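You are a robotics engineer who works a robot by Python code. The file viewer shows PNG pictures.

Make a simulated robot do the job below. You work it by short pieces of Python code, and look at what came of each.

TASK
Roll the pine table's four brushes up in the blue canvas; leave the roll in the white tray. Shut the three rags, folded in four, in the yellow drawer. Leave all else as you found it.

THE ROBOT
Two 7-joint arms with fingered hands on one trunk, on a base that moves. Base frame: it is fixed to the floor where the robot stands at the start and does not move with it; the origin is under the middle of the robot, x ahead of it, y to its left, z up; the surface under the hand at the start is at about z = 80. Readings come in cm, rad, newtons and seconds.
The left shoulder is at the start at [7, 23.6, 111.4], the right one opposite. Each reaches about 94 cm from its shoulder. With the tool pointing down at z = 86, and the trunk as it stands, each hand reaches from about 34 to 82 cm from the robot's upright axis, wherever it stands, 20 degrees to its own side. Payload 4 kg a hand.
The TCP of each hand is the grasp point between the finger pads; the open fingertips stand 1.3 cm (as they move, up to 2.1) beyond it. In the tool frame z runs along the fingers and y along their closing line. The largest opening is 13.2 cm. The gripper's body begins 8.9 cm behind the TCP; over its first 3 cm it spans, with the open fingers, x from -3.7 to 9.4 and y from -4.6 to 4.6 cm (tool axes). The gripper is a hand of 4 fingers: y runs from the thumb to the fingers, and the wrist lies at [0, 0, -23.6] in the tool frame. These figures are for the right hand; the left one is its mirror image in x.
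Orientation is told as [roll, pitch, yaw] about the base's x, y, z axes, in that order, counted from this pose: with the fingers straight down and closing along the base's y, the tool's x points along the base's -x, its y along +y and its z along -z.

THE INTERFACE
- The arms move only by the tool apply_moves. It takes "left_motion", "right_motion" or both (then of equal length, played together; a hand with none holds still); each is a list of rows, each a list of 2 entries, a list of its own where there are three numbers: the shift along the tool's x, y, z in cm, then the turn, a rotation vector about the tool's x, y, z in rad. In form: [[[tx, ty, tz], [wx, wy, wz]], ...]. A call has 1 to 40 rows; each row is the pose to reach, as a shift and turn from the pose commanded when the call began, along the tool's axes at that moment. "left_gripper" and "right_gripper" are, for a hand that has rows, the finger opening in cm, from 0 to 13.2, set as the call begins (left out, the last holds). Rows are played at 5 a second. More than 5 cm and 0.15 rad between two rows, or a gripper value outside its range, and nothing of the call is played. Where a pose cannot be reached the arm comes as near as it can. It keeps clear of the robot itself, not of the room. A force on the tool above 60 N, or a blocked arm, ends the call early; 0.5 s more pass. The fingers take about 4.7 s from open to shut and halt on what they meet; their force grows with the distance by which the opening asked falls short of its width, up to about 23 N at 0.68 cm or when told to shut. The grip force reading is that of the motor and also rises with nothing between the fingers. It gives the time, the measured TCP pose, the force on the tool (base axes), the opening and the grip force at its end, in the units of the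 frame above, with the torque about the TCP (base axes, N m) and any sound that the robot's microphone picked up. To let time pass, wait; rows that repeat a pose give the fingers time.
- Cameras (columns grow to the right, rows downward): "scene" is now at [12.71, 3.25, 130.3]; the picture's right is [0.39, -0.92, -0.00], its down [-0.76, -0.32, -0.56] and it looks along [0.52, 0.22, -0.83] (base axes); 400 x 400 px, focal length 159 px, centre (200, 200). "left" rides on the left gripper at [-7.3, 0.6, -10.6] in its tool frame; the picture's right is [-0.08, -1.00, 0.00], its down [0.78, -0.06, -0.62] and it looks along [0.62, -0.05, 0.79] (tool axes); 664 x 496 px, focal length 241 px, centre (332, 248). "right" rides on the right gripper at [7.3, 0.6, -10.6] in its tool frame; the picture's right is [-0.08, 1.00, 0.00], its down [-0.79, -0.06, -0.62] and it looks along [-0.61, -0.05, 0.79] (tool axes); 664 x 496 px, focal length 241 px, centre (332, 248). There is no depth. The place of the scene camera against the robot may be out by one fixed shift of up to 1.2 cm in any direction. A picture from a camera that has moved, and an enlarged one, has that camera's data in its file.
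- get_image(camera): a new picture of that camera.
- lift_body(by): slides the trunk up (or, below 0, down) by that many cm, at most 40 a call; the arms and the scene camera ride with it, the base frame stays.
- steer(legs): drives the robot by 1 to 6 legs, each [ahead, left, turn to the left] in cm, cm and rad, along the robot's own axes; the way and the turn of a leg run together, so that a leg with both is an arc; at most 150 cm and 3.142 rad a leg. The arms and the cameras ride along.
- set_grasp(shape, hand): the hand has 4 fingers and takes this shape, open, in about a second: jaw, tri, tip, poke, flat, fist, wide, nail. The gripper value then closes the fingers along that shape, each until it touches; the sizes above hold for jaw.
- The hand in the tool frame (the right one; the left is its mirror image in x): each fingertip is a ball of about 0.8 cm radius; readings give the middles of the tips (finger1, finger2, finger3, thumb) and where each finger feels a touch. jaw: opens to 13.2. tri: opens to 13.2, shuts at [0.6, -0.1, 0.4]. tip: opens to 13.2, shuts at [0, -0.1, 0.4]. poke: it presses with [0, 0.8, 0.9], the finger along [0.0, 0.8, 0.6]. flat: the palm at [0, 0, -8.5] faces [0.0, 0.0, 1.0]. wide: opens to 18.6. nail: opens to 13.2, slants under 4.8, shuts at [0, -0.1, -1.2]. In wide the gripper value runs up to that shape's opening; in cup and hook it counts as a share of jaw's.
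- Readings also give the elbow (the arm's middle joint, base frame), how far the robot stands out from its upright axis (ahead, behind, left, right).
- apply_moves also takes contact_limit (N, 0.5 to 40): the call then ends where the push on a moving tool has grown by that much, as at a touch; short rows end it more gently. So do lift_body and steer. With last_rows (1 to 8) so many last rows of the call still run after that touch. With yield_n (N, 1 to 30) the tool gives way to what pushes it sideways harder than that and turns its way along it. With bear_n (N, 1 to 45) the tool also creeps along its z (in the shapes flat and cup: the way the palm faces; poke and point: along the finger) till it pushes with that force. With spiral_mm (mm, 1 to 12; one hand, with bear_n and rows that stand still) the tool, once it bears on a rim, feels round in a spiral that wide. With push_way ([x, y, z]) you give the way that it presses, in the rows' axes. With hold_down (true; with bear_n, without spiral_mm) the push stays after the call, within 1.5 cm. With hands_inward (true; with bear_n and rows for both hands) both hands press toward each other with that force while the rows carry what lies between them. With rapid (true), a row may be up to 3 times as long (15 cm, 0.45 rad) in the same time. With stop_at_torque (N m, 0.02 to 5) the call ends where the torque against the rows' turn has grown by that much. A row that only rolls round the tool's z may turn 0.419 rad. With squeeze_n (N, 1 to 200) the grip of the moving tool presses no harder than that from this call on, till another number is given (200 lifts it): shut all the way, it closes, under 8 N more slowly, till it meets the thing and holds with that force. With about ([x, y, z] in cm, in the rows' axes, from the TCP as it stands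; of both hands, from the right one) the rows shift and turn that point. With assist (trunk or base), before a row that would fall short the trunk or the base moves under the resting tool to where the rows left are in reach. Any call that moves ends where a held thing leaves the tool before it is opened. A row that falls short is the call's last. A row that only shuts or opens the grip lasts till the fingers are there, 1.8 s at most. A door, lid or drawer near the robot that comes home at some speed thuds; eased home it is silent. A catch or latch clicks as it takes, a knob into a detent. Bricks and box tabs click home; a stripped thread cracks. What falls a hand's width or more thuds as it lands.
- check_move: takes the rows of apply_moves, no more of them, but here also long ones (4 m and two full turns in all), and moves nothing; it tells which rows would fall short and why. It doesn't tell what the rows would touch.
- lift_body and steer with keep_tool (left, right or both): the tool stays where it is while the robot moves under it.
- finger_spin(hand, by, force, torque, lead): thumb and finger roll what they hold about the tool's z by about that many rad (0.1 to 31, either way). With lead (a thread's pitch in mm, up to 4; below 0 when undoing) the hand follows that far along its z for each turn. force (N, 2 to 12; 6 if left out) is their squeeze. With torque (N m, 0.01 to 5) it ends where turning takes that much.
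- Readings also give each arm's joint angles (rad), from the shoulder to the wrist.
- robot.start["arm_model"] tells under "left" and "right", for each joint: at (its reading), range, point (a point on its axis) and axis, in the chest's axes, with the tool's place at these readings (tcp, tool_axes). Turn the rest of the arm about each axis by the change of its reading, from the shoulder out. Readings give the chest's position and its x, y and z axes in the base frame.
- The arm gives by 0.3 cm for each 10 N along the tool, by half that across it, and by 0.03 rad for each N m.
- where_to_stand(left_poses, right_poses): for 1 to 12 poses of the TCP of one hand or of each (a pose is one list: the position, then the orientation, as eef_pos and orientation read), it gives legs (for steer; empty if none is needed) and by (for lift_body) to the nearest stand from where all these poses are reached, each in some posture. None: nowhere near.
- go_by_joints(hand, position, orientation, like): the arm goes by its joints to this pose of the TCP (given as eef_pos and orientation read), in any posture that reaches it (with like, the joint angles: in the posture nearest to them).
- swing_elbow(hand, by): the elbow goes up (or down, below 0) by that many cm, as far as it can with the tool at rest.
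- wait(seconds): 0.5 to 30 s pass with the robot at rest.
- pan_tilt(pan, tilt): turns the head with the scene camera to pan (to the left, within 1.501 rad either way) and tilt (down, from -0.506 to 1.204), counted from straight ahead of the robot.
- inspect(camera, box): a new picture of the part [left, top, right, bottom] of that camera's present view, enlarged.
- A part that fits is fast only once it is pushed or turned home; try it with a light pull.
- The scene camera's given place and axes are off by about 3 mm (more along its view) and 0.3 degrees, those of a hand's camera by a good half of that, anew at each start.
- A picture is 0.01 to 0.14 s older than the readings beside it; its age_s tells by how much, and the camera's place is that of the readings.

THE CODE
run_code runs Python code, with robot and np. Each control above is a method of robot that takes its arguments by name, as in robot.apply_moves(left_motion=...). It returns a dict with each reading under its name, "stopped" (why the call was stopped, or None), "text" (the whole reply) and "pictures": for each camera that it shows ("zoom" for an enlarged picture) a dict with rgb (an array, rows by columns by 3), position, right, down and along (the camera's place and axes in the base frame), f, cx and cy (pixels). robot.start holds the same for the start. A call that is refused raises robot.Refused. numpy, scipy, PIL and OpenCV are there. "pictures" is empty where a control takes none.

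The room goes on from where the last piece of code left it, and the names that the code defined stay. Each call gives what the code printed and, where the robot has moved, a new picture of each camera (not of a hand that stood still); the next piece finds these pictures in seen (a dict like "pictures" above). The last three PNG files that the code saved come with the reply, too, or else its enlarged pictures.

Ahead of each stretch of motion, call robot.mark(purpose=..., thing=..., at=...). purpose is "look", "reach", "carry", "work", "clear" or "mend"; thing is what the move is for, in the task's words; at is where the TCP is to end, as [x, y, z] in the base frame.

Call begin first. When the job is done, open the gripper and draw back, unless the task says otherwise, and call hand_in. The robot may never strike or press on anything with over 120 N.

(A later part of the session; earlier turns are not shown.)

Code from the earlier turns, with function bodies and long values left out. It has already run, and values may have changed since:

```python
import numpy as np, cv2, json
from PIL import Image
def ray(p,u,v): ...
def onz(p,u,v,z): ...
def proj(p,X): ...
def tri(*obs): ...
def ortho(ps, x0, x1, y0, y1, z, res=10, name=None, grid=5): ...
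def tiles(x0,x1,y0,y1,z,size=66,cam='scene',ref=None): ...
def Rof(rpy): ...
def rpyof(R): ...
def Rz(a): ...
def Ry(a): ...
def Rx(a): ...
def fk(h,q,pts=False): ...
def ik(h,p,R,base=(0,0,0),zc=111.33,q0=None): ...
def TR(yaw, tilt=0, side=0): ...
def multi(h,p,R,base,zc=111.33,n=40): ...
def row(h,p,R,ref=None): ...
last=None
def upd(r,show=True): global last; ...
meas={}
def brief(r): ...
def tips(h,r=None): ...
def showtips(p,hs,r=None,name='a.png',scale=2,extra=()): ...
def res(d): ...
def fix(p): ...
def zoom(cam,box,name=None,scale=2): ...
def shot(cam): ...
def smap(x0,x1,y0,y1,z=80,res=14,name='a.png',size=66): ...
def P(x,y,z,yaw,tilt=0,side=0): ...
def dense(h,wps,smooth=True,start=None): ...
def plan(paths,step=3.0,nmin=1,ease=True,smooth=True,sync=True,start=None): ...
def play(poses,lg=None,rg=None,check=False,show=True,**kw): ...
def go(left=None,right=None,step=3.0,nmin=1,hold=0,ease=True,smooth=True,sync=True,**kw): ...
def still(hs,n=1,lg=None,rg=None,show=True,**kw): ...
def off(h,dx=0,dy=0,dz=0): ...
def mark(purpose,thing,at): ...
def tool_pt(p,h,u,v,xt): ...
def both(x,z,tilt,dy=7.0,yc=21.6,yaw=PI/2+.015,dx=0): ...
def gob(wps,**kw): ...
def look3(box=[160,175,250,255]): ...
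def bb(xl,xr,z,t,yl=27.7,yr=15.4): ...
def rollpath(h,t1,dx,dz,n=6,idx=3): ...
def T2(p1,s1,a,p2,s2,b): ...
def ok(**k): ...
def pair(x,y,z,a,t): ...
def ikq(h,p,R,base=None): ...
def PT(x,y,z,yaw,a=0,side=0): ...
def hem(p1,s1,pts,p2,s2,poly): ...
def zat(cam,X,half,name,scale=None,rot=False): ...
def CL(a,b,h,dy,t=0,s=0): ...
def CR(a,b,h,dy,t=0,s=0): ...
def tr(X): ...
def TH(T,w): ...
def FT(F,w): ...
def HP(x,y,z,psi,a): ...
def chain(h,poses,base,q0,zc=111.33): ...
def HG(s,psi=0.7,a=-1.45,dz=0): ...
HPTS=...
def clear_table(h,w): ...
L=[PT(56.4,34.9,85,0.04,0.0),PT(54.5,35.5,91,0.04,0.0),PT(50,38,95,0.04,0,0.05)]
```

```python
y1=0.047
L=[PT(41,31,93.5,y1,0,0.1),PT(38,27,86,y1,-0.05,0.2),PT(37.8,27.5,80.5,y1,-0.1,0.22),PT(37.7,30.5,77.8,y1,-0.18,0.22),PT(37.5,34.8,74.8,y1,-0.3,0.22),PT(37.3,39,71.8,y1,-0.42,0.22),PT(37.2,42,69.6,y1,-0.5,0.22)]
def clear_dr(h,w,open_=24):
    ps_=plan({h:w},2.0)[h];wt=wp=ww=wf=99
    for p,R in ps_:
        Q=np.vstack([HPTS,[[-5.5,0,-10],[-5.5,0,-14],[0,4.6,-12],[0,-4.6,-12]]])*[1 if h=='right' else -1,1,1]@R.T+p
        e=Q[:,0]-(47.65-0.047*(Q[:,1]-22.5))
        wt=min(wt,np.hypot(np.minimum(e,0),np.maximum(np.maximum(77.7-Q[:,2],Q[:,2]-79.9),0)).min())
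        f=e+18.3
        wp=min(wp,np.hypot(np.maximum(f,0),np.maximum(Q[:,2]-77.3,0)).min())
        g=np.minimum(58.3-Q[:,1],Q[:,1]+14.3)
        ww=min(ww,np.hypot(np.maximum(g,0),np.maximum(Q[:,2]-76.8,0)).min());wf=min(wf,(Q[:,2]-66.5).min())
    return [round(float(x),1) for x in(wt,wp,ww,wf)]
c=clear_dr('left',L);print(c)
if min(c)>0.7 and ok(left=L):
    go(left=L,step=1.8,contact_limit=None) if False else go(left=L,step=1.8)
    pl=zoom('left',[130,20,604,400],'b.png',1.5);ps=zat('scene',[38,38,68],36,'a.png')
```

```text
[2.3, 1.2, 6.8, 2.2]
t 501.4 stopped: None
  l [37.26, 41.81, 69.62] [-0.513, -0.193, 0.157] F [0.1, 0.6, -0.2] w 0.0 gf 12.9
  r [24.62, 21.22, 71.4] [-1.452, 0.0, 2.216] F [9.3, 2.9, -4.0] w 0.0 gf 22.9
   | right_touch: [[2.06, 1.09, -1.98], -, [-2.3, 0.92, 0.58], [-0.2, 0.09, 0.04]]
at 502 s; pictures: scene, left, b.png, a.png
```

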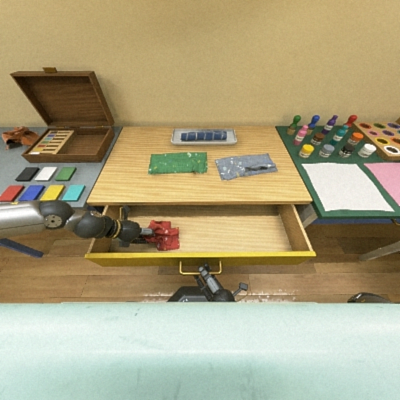

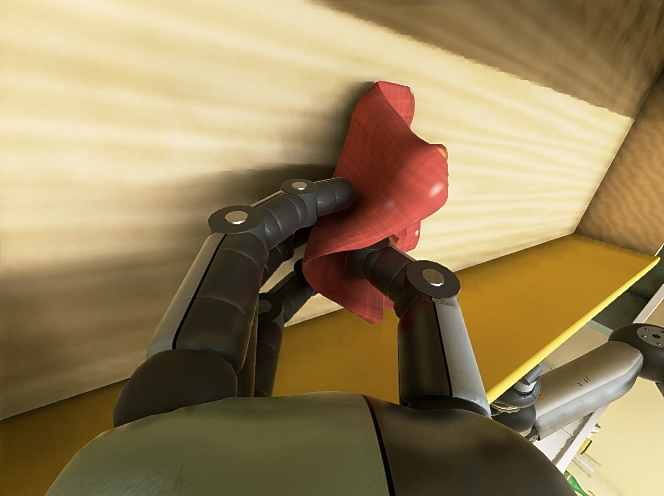

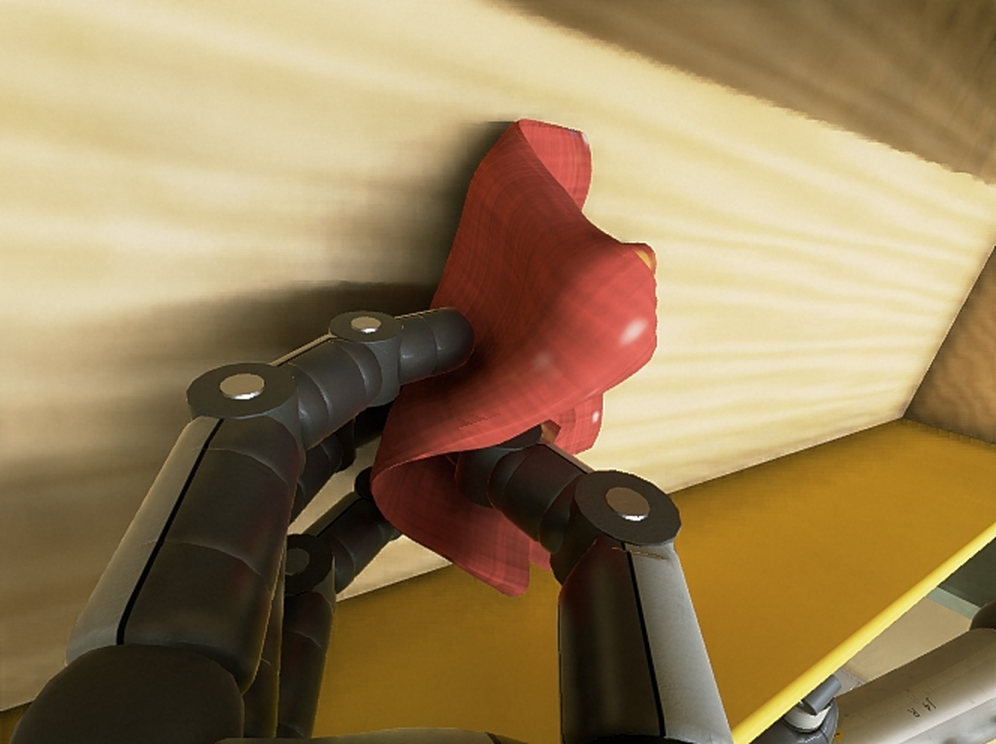

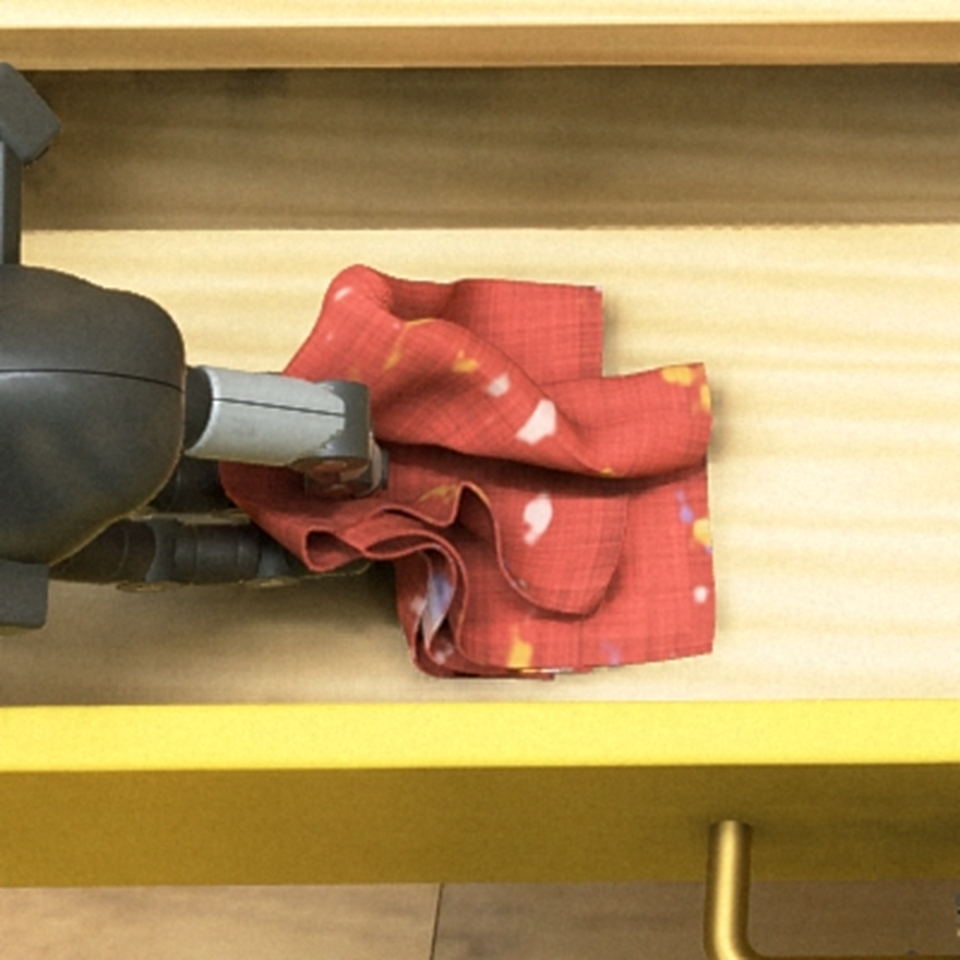

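```python
s=shot('scene');Image.fromarray(s['rgb']).resize((1000,1000),Image.LANCZOS).save('a.png')
z1=zat('scene',[39,37,67],34,'b.png')
l=shot('left');Image.fromarray(l['rgb']).resize((1162,868),Image.LANCZOS).save('c.png')
print(last['text'])
print(tips('left'))
```

```text
time: 501.4
left_eef_pos: [37.26, 41.81, 69.62]
left_orientation: [-0.513, -0.193, 0.157]
left_force: [0.1, 0.6, -0.2]
left_wrist_torque: [-0.08, 0.02, -0.03]
left_grip_width: 0.0
left_gripper_force: 12.9
left_shape: jaw
left_fingertips: [[-2.28, -0.25, 0.22], [-0.05, 1.22, 0.67], [2.32, -0.67, 0.17], [-0.01, -0.71, 0.3]]
left_joint angles: [1.55, 1.274, -2.171, 2.304, -0.534, -0.246, -2.332]
left_elbow: [16.8, 78.11, 109.3]
right_eef_pos: [24.62, 21.22, 71.4]
right_orientation: [-1.452, 0.0, 2.216]
right_force: [9.3, 2.9, -4.0]
right_wrist_torque: [0.19, -0.55, -0.42]
right_grip_width: 0.0
right_gripper_force: 22.9
right_shape: jaw
right_fingertips: [[2.3, -0.39, 0.22], [-0.01, 0.67, 0.68], [-2.3, 1.45, 0.59], [0.09, -0.38, 0.24]]
right_touch: [[2.06, 1.09, -1.98], -, [-2.3, 0.92, 0.58], [-0.2, 0.09, 0.04]]
right_joint angles: [0.236, 0.658, -2.164, 2.101, 1.438, 0.044, -3.014]
right_elbow: [13.5, -20.9, 82.7]
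left joints allow a turn about the tool's z of: [0.698, -5.236]
trunk travel left (down, up): [-59.4, 34.6]
robot x, y, heading: [-0.31, 21.04, 0.046]
stands out: [46.0, 29.0, 64.0, 51.0]
chest position: [-0.04, 21.36, 111.38]
chest axes: [[0.9991, 0.0433, -0.0031], [-0.0433, 0.9991, -0.0009], [0.0031, 0.001, 1.0]]
head pan, tilt: [-0.002, 0.949]
[[39.53 41.84 69.99]
 [37.42 42.58 68.47]
 [35.08 40.79 69.35]
 [37.37 41.05 69.71]]
at 502 s; pictures: a.png, b.png, c.png
```

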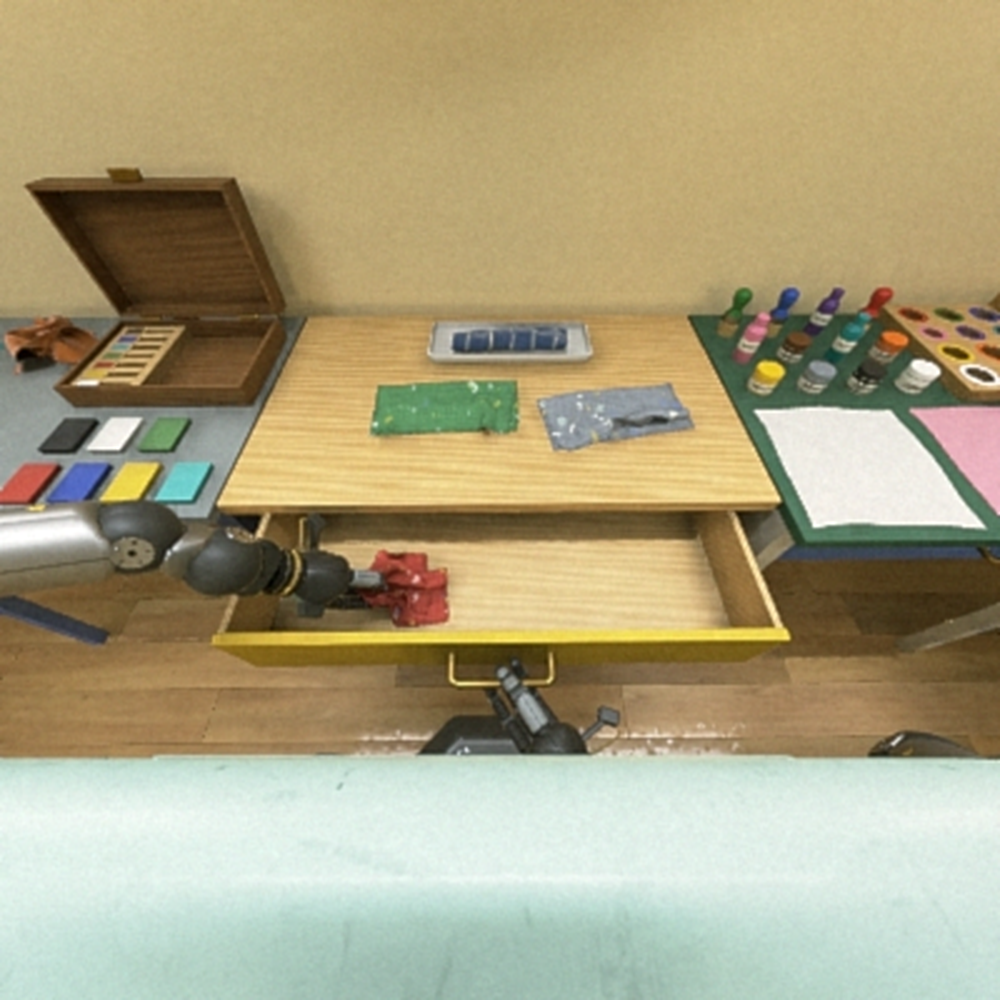

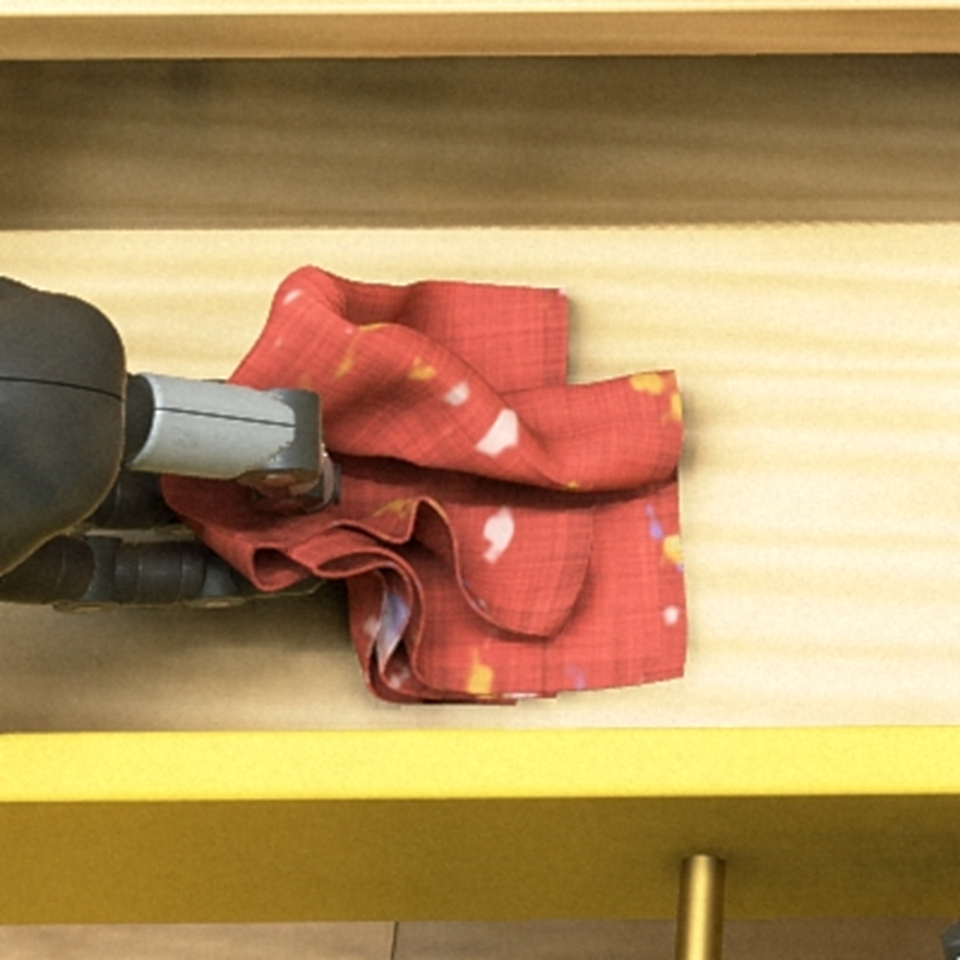

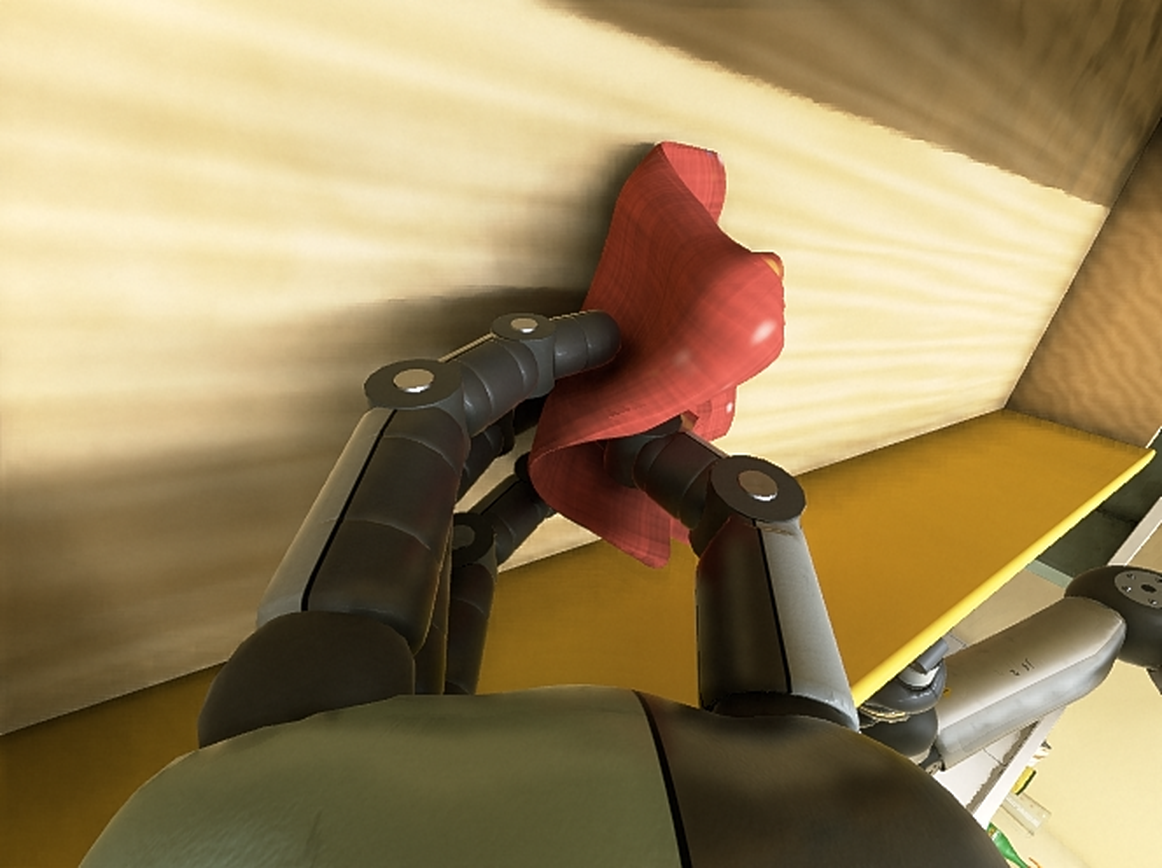

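```python
w=[PT(37.1,45,69.2,0.047,-0.6,0.22)]
print(clear_dr('left',w),ok(left=w))
if min(clear_dr('left',w))>0.4:
    mark('carry','red rag',w[-1][0])
    r=go(left=w,step=1.0,hold=3,squeeze_n=3)
    print(r['left_fingertips'],r['left_gripper_force'])
    z1=zat('scene',[39,39,67],34,'b.png')
```

```text
[2.3, 1.2, 3.0, 1.2] True
t 503.5 stopped: None
  l [37.14, 45.07, 69.24] [-0.611, -0.178, 0.175] F [0.0, 0.5, -0.4] w 0.0 gf 3.5
  r [24.62, 21.23, 71.4] [-1.452, 0.0, 2.216] F [9.6, 2.5, -4.6] w 0.0 gf 22.9
   | right_touch: [[2.04, 1.1, -1.85], -, [-2.26, 0.89, 0.64], [-0.17, 0.08, 0.08]]
[[-2.23, 0.21, 0.49], [-0.05, 1.1, 0.74], [2.18, -0.17, 0.37], [-0.01, -0.77, 0.4]] 3.5
at 504 s; pictures: scene, left, b.png
```

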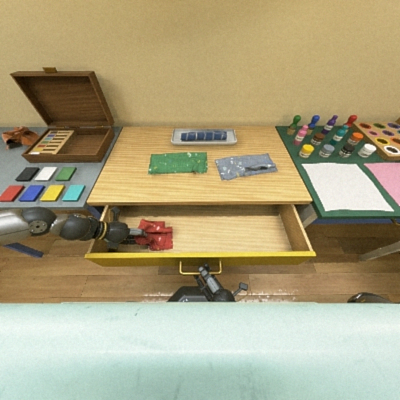

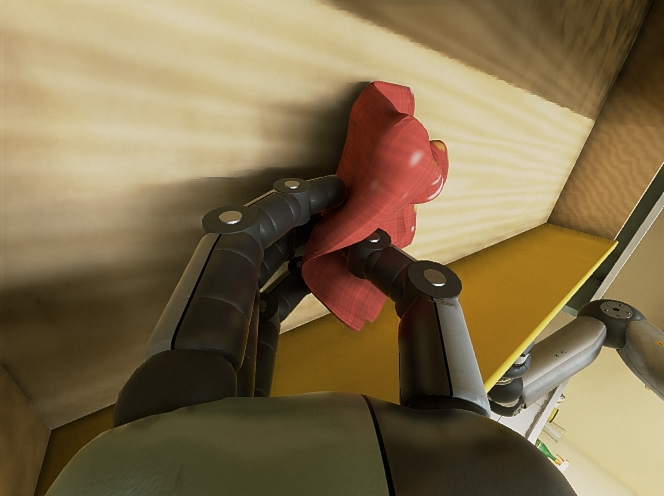

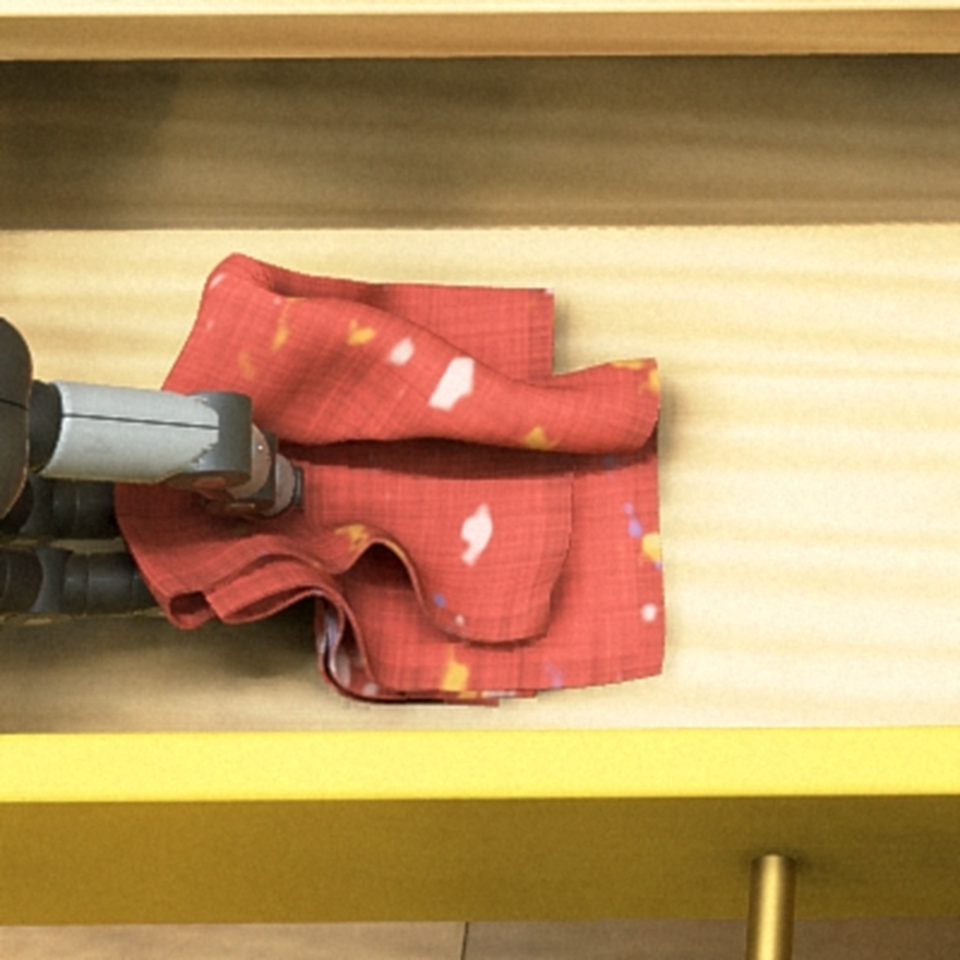

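```python
w1=[PT(37.0,47.2,69.1,0.047,-0.55,0.22)]
w2=[PT(37.0,47.2,69.1,0.047,-0.55,0.22),PT(37.0,50,70.3,0.047,-0.45,0.22),PT(37.2,52.5,73,0.047,-0.35,0.22),PT(37.5,54,78,0.047,-0.3,0.22)]
print(clear_dr('left',w1),ok(left=w1))
print(clear_dr('left',w2),ok(left=w2))
print(HPTS.min(0),HPTS.max(0),len(HPTS))
```

```text
[2.2, 1.3, 1.2, 1.3] True
[2.0, 1.2, 0.0, 1.3] True
[ -4.   -6.8 -13. ] [10.   6.6  0.5] 12
at 504 s; pictures: scene
```

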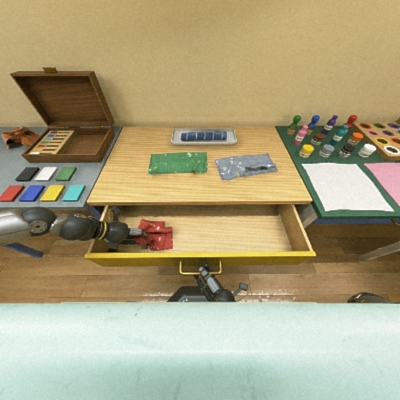

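```python
print(HPTS)
w1=[PT(37.0,46.8,69.1,0.047,-0.55,0.22)]
for w2 in ([PT(37.0,46.8,69.1,0.047,-0.55,0.22),PT(37.0,48.5,70.6,0.047,-0.48,0.22),PT(37.2,50.3,73.5,0.047,-0.4,0.22),PT(37.5,51.5,79,0.047,-0.35,0.22)],
           [PT(37.0,46.8,69.1,0.047,-0.55,0.22),PT(37.0,48.8,71,0.047,-0.52,0.22),PT(37.2,51,74,0.047,-0.48,0.22),PT(37.5,52.5,79,0.047,-0.4,0.22)]):
    print(clear_dr('left',w2),ok(left=w2))
print(clear_dr('left',w1))
```

```text
[[  0.   -6.8  -3.5]
 [  0.   -3.4   0.4]
 [  0.   -5.   -9. ]
 [ -4.   -5.   -9. ]
 [  3.2   6.6  -3.5]
 [ -3.2   6.6  -3.5]
 [  3.1   2.3   0.5]
 [  9.4   2.5  -8.9]
 [  9.4  -2.   -8.9]
 [ 10.    0.  -13. ]
 [  4.    4.6  -9. ]
 [  4.   -4.6  -9. ]]
[2.2, 1.2, 0.0, 1.3] True
[2.1, 1.2, 0.0, 1.3] True
[2.3, 1.2, 1.6, 1.5]
at 504 s; pictures: scene
```

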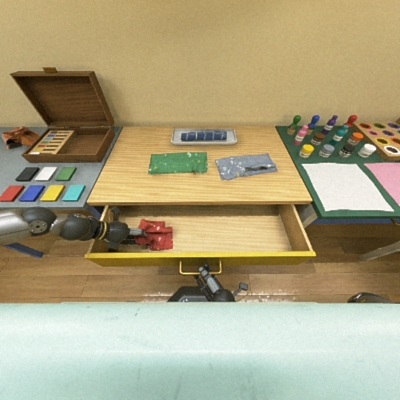

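```python
HP0=HPTS.copy()
HPTS[4:6,1]=5.7;HPTS[0,1]=-5.9;HPTS[1,1]=-2.4
w1=[PT(37.0,46.2,69.1,0.047,-0.6,0.22)]
w2=[PT(37.0,46.2,69.1,0.047,-0.6,0.22),PT(37.0,48.3,70.8,0.047,-0.52,0.22),PT(37.2,49.8,74,0.047,-0.42,0.22),PT(37.5,51,80,0.047,-0.35,0.22)]
print(clear_dr('left',w1),clear_dr('left',w2),ok(left=w2))
if min(clear_dr('left',w2))>0.4:
    mark('carry','red rag',w1[-1][0])
    go(left=w1,step=1.0)
    mark('clear','red rag',w2[-1][0])
    still(['left'],2,lg=3.0)
    go(left=w2[1:],step=1.3,contact_limit=10)
    z1=zat('scene',[39,41,67],34,'b.png')
HPTS=HP0.copy()
```

```text
[2.3, 1.2, 1.8, 1.5] [2.2, 1.2, 1.1, 1.5] True
t 504.7 stopped: None
  l [36.96, 46.18, 69.08] [-0.613, -0.183, 0.169] F [0.0, 0.5, -0.5] w 0.0 gf 2.6
  r [24.61, 21.22, 71.4] [-1.452, 0.0, 2.216] F [9.2, 2.6, -4.3] w 0.0 gf 23.7
   | right_touch: [[2.05, 1.05, -1.89], -, [-2.31, 0.93, 0.68], [-0.11, 0.11, 0.02]]
t 505.9 stopped: None
  l [36.95, 46.16, 69.08] [-0.613, -0.182, 0.169] F [0.3, 0.6, -0.4] w 2.99 gf 0.1
  r [24.61, 21.22, 71.4] [-1.452, 0.0, 2.216] F [9.2, 2.2, -4.3] w 0.0 gf 23.5
   | right_touch: [[2.11, 1.16, -1.85], -, [-2.31, 0.94, 0.61], [-0.22, 0.1, -0.04]]
t 511.4 stopped: None
  l [37.49, 51.01, 80.02] [-0.36, -0.206, 0.124] F [0.1, 0.6, -0.4] w 2.99 gf 0.0
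  r [24.6, 21.22, 71.4] [-1.452, 0.0, 2.216] F [9.0, 2.2, -4.5] w 0.0 gf 22.6
   | right_touch: [[1.99, 1.07, -1.84], -, [-2.27, 0.9, 0.62], [-0.18, 0.11, 0.01]]
at 511 s; pictures: scene, left, b.png
```

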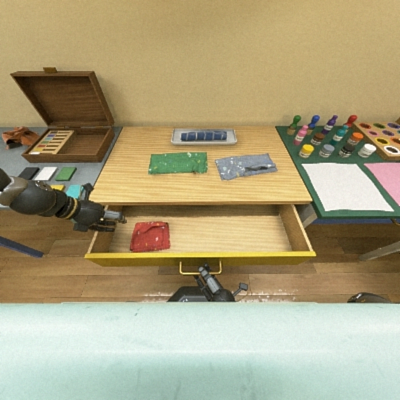

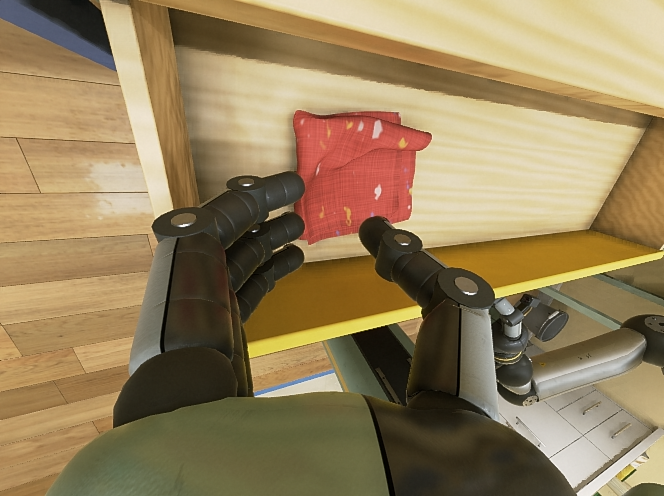

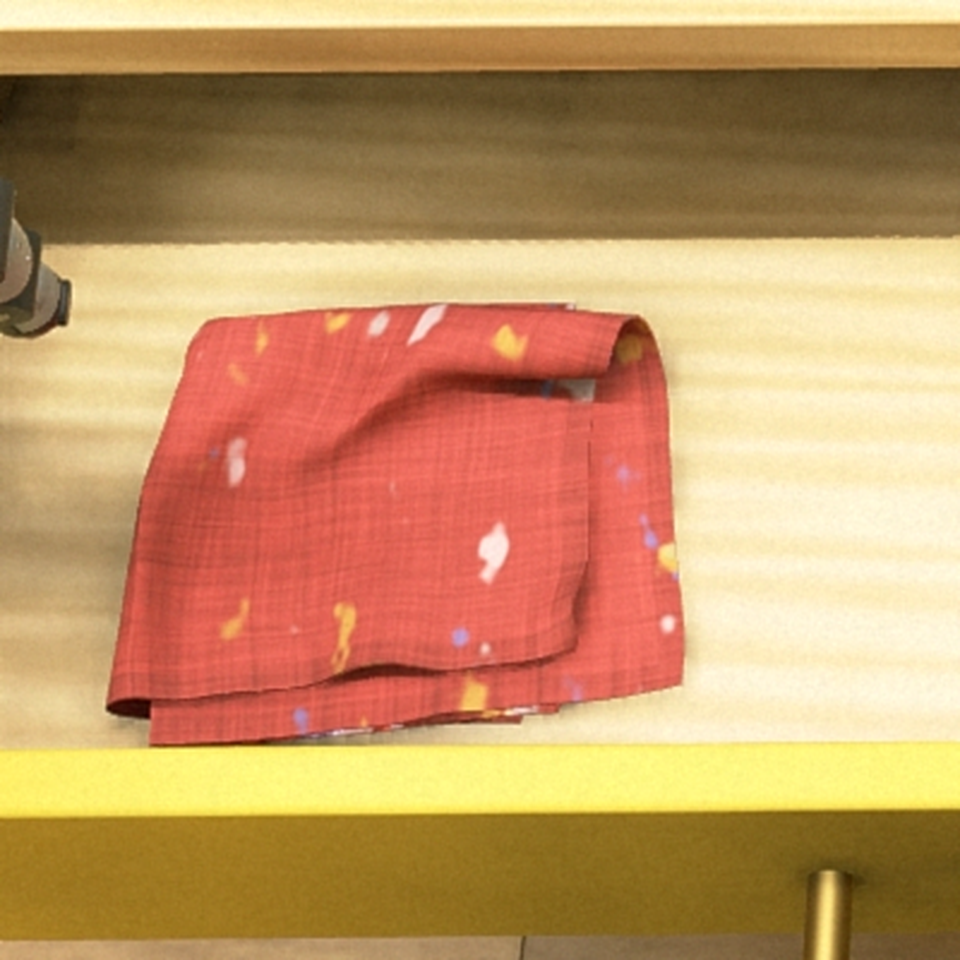

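```python
T=smap(28,50,26,56,z=67,res=30,name='a.png',size=40)
zl=zat('left',[39,41,67],85,'b.png')
ortho([zl],28,50,26,56,67,30,'c.png')
```

```text
at 511 s; pictures: a.png, b.png, c.png
```

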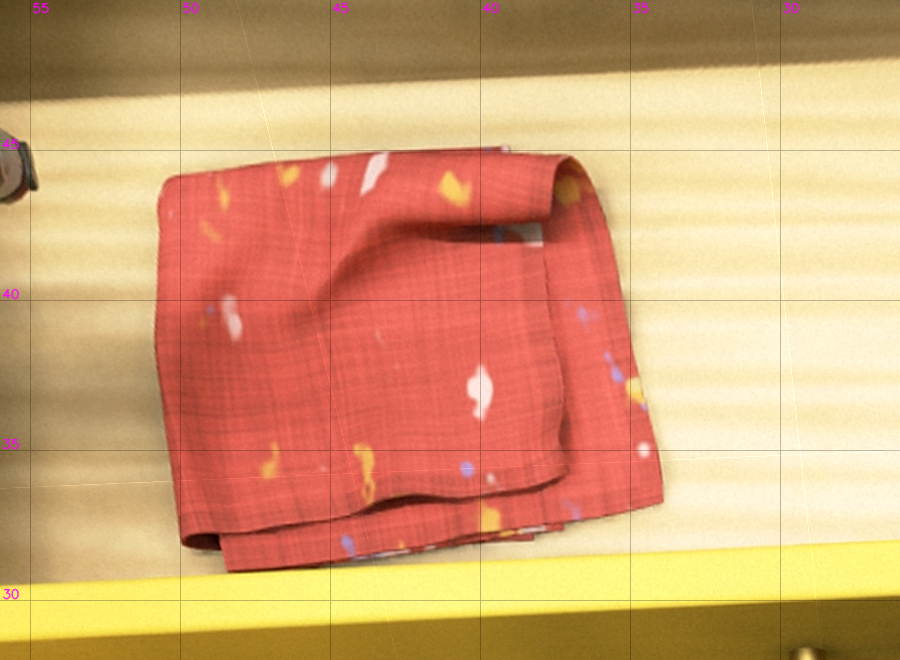

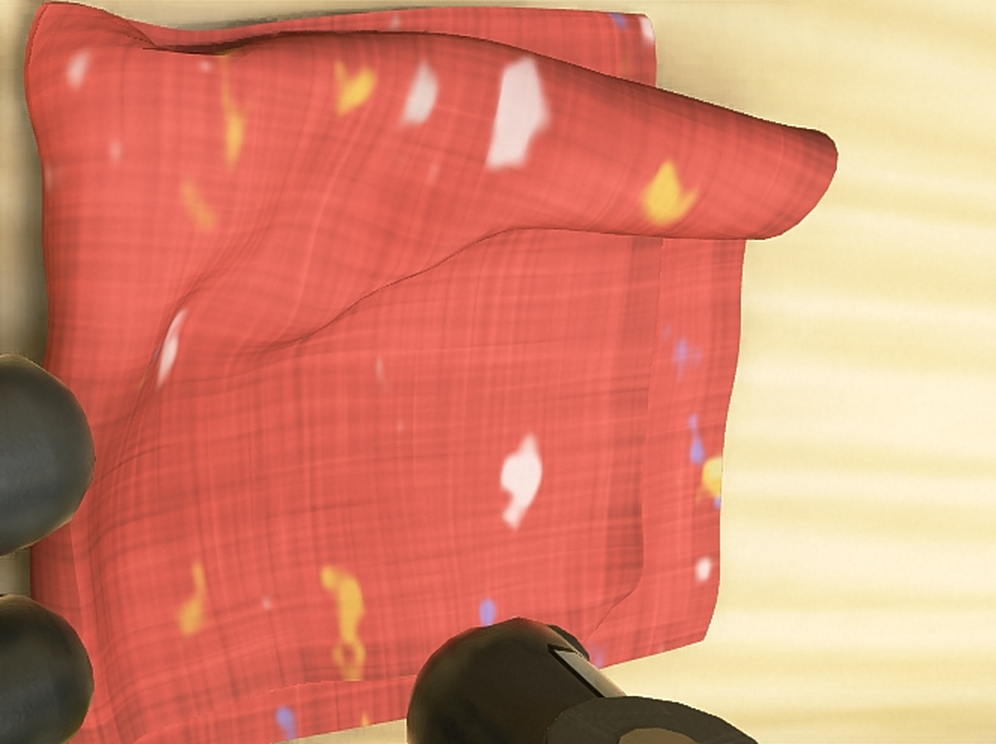

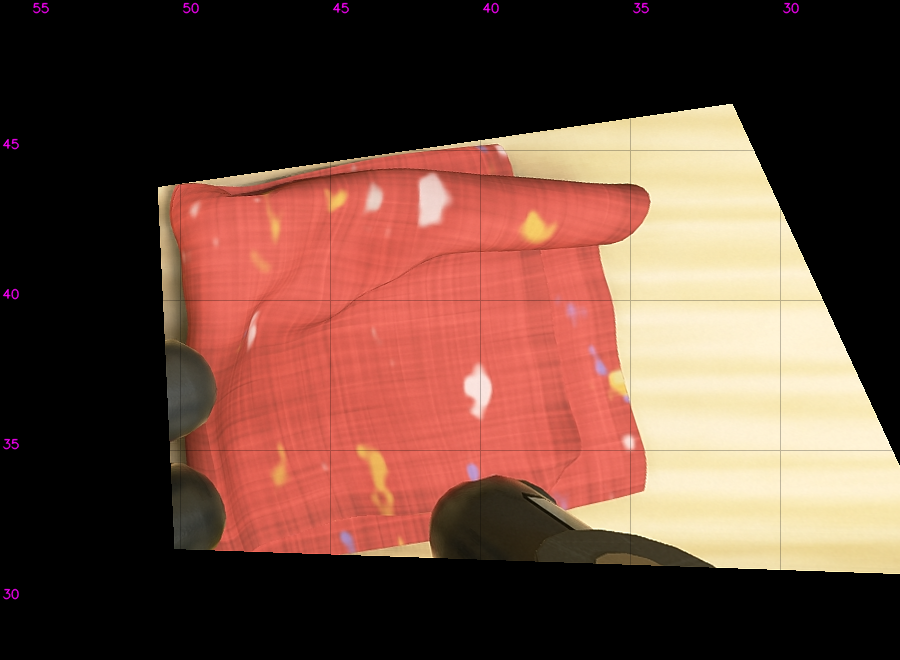

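```python
T=smap(57,80,16,51,z=80.2,res=28,name='a.png',size=36)
T=smap(55,81,-15,21,z=80.2,res=28,name='b.png',size=36)
```

```text
at 511 s; pictures: a.png, b.png
```

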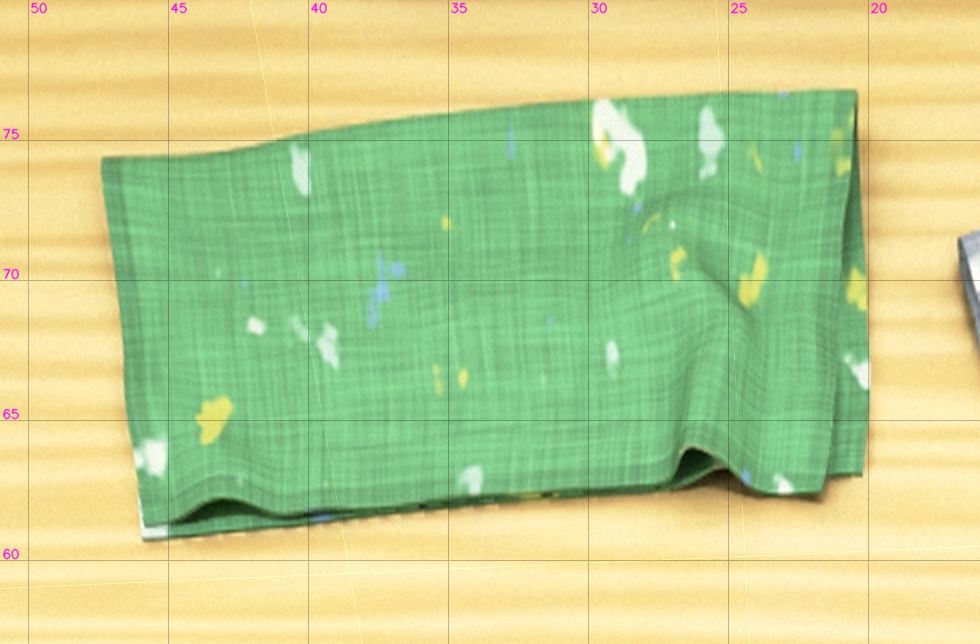

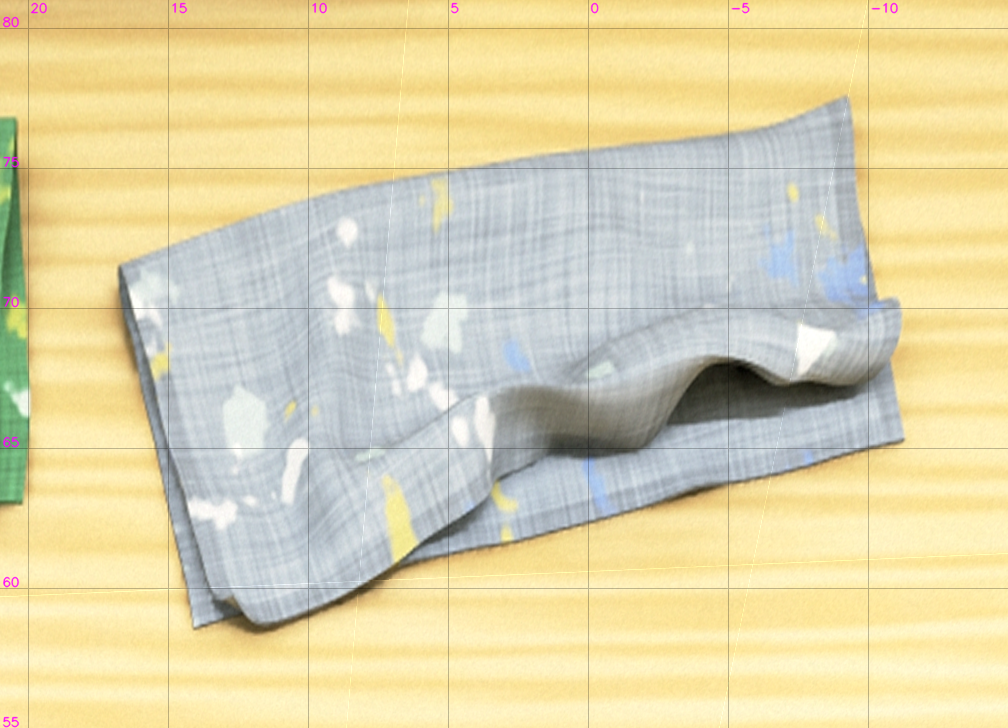

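```python
w=[PT(40,48.5,85,0.06,-0.22,0.17),PT(52,41.5,88,0.08,-0.08,0.08),PT(68.3,33.5,85,0.093,0.035,0)]
print(clear_dr('left',w),ok(left=w))
mark('reach','green rag',[68.3,33.5,81.5])
go(left=w,lg=5.6,step=3.5)
print(tips('left'))
l=shot('left');ortho([l],57,80,16,51,80.2,28,'a.png');Image.fromarray(l['rgb']).resize((1162,868),Image.LANCZOS).save('b.png')
```

```text
[4.6, 6.9, 4.3, 13.6] True
t 514.7 stopped: None
  l [68.44, 33.37, 84.98] [0.042, -0.004, 0.094] F [0.4, 0.3, -0.1] w 5.51 gf 0.0
  r [24.59, 21.21, 71.39] [-1.452, -0.003, 2.216] F [9.2, 4.0, -4.7] w 0.0 gf 23.0
   | right_touch: [[2.08, 1.1, -1.94], -, [-2.31, 0.93, 0.61], [-0.24, 0.13, -0.02]]
[[70.41 37.15 84.59]
 [68.14 36.95 84.63]
 [65.84 36.72 84.61]
 [68.76 29.72 84.43]]
at 515 s; pictures: scene, left, a.png, b.png
```

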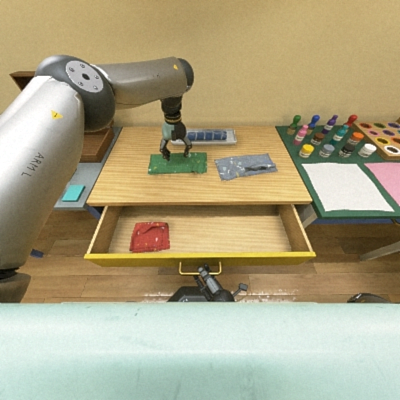

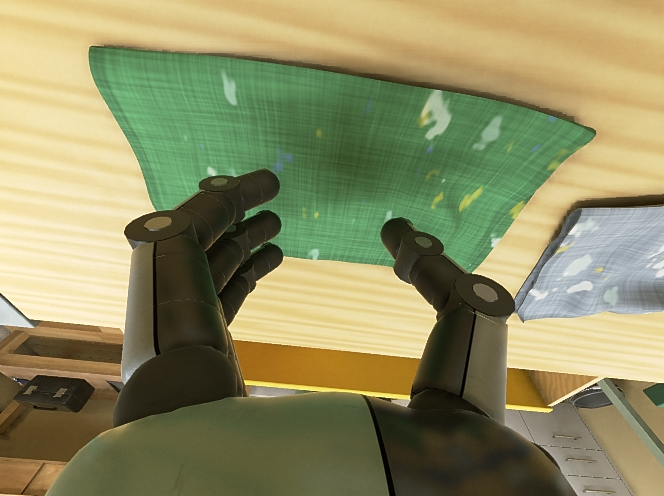

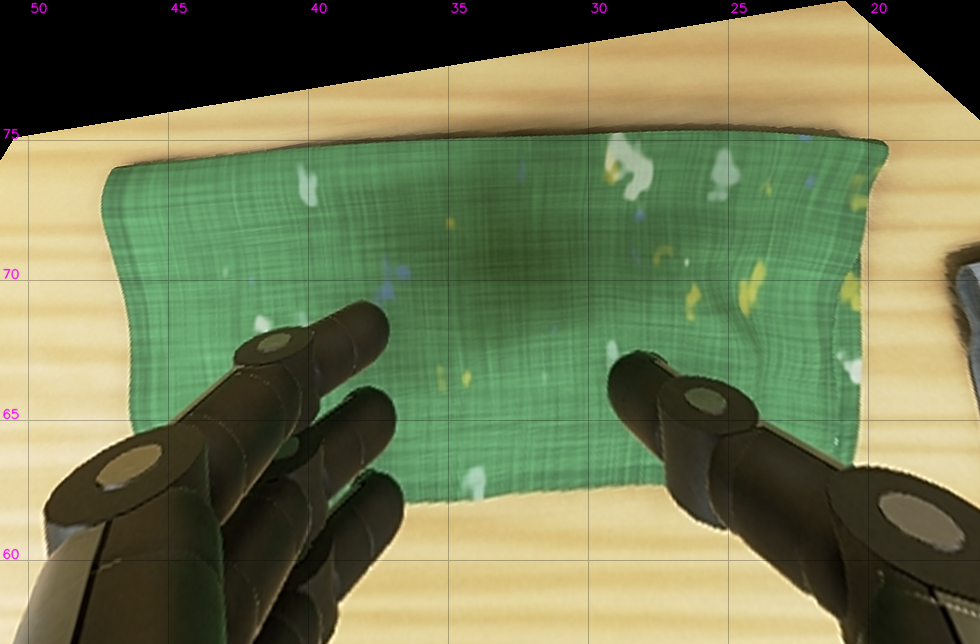

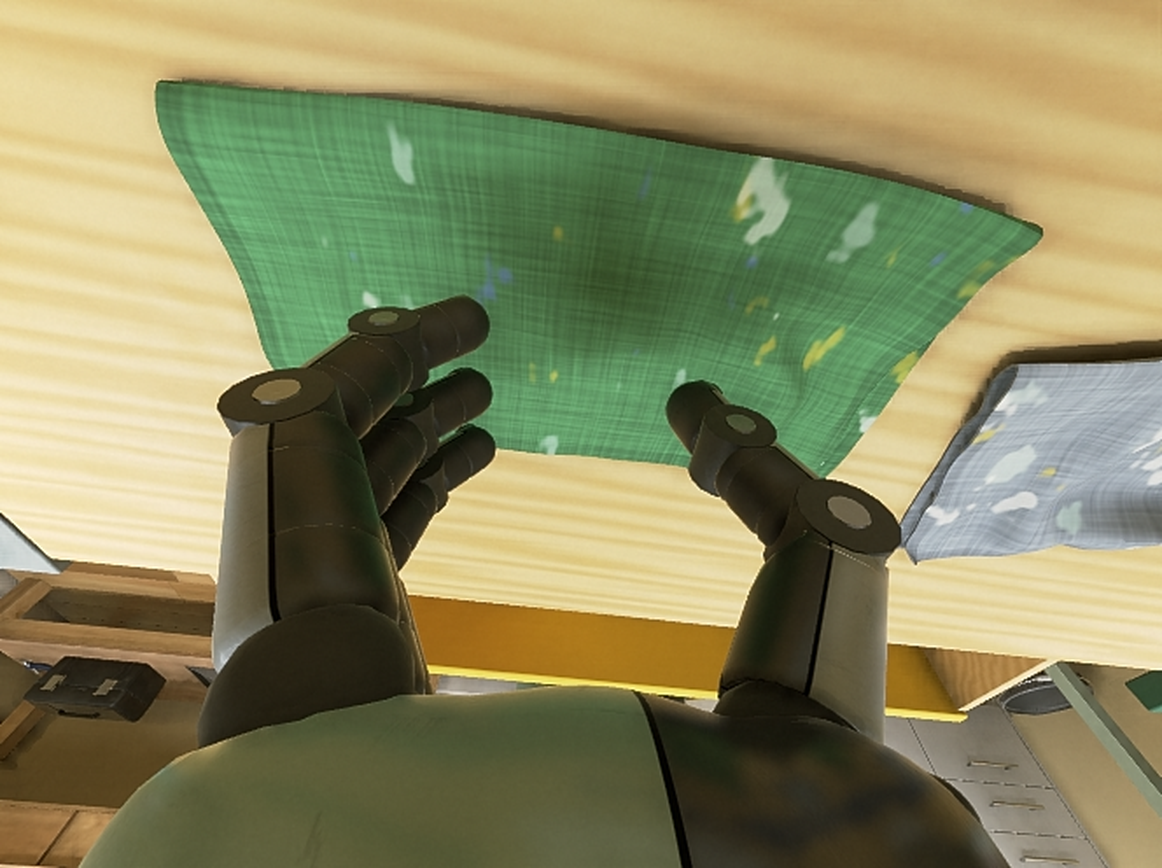

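```python
F0=np.array(last['left_force']);T0=np.array(last['left_wrist_torque']);print(F0,T0)
mark('reach','green rag',[68.45,33.4,81.4])
go(left=[PT(68.45,33.4,81.8,0.093,0.04,0)],step=1.2)
r=still(['left'],4,bear_n=7,hold_down=True)
print(np.array(r['left_force'])-F0,np.array(r['left_wrist_torque'])-T0,r.get('left_touch'));print(tips('left'))
```

```text
[ 0.4  0.3 -0.1] [-0.05  0.06  0.  ]
t 516.3 stopped: None
  l [68.44, 33.36, 81.8] [0.042, -0.002, 0.094] F [0.3, 0.3, 0.1] w 5.51 gf 0.1
  r [24.58, 21.21, 71.39] [-1.452, -0.002, 2.218] F [8.8, 4.2, -4.5] w 0.0 gf 23.0
   | right_touch: [[2.08, 1.19, -1.99], -, [-2.28, 0.97, 0.62], [-0.19, 0.12, -0.01]]
t 517.3 stopped: None
  l [68.46, 33.35, 81.38] [0.031, 0.005, 0.092] F [0.1, 0.3, 5.3] w 5.54 gf 0.0
  r [24.58, 21.2, 71.4] [-1.454, -0.002, 2.216] F [8.4, 4.4, -4.1] w 0.0 gf 22.4
   | right_touch: [[2.15, 1.04, -1.89], -, [-2.26, 0.9, 0.6], [-0.19, 0.1, 0.0]]
[-0.3  0.   5.4] [-0.17 -0.03 -0.01] None
[[70.43 37.12 80.93]
 [68.17 36.92 80.99]
 [65.86 36.7  80.99]
 [68.81 29.69 80.95]]
at 517 s; pictures: scene, left
```

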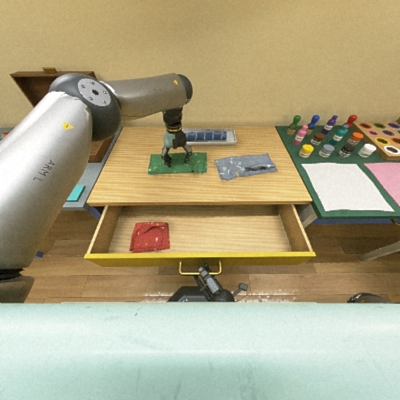

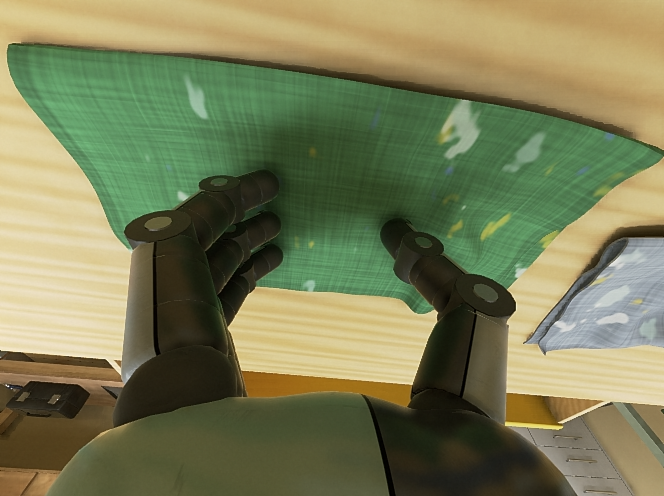

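```python
def roww(h,d=(0,0,0),rv=(0,0,0)):
    R=meas[h][1];return [list(map(float,R.T@np.array(d,float))),list(map(float,R.T@np.array(rv,float)))]
ax=np.array([np.cos(0.093),np.sin(0.093),0])
rw=roww('left',rv=-0.021*ax)
r=upd(robot.apply_moves(left_motion=[rw]*3,bear_n=7,hold_down=True))
print(np.array(r['left_force'])-F0,np.array(r['left_wrist_torque'])-T0,r.get('left_touch'));print(tips('left'))
```

```text
t 518.3 stopped: None
  l [68.46, 33.42, 81.37] [0.012, 0.003, 0.094] F [0.1, 0.7, 6.4] w 5.54 gf 0.0
  r [24.57, 21.2, 71.4] [-1.452, -0.002, 2.216] F [9.3, 4.6, -4.4] w 0.0 gf 22.9
   | right_touch: [[2.07, 1.11, -1.92], -, [-2.33, 0.95, 0.56], [-0.16, 0.04, -0.04]]
[-0.3  0.4  6.5] [-0.11 -0.02 -0.02] None
[[70.42 37.19 80.86]
 [68.16 36.98 80.91]
 [65.85 36.76 80.91]
 [68.77 29.78 80.89]]
at 518 s; pictures: scene
```

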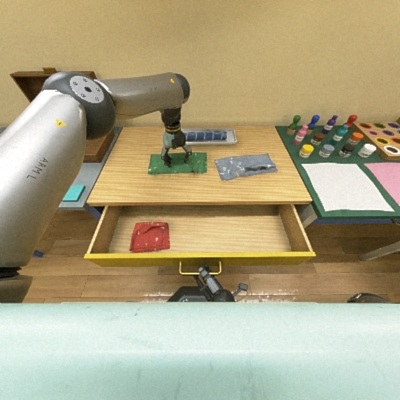

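```python
ay=np.array([-np.sin(0.093),np.cos(0.093),0])
mark('work','green rag',meas['left'][0]-2.6*ay)
n=5
rows=[roww('left',d=-ay*1.4*(i+1)/n,rv=-0.018*ax) for i in range(n)]
r=upd(robot.apply_moves(left_motion=rows,left_gripper=2.8,bear_n=7,hold_down=True,squeeze_n=13))
print(np.array(r['left_force'])-F0,np.array(r['left_wrist_torque'])-T0,r.get('left_touch'));print(tips('left'))
T=smap(57,80,16,51,z=80.2,res=28,name='a.png',size=36)
```

```text
t 519.8 stopped: None
  l [68.58, 32.14, 81.17] [0.007, 0.003, 0.094] F [1.0, 1.7, 5.5] w 2.35 gf 3.6
  r [24.57, 21.21, 71.4] [-1.452, 0.0, 2.216] F [8.8, 4.0, -4.7] w 0.0 gf 23.4
   | right_touch: [[2.07, 1.16, -1.88], -, [-2.28, 0.91, 0.69], [-0.15, 0.07, -0.02]]
[0.6 1.4 5.6] [ 0.12 -0.02 -0.02] None
[[70.75 34.15 80.75]
 [68.41 33.83 80.7 ]
 [66.15 33.66 80.88]
 [68.67 30.83 81.07]]
at 520 s; pictures: scene, left, a.png
```

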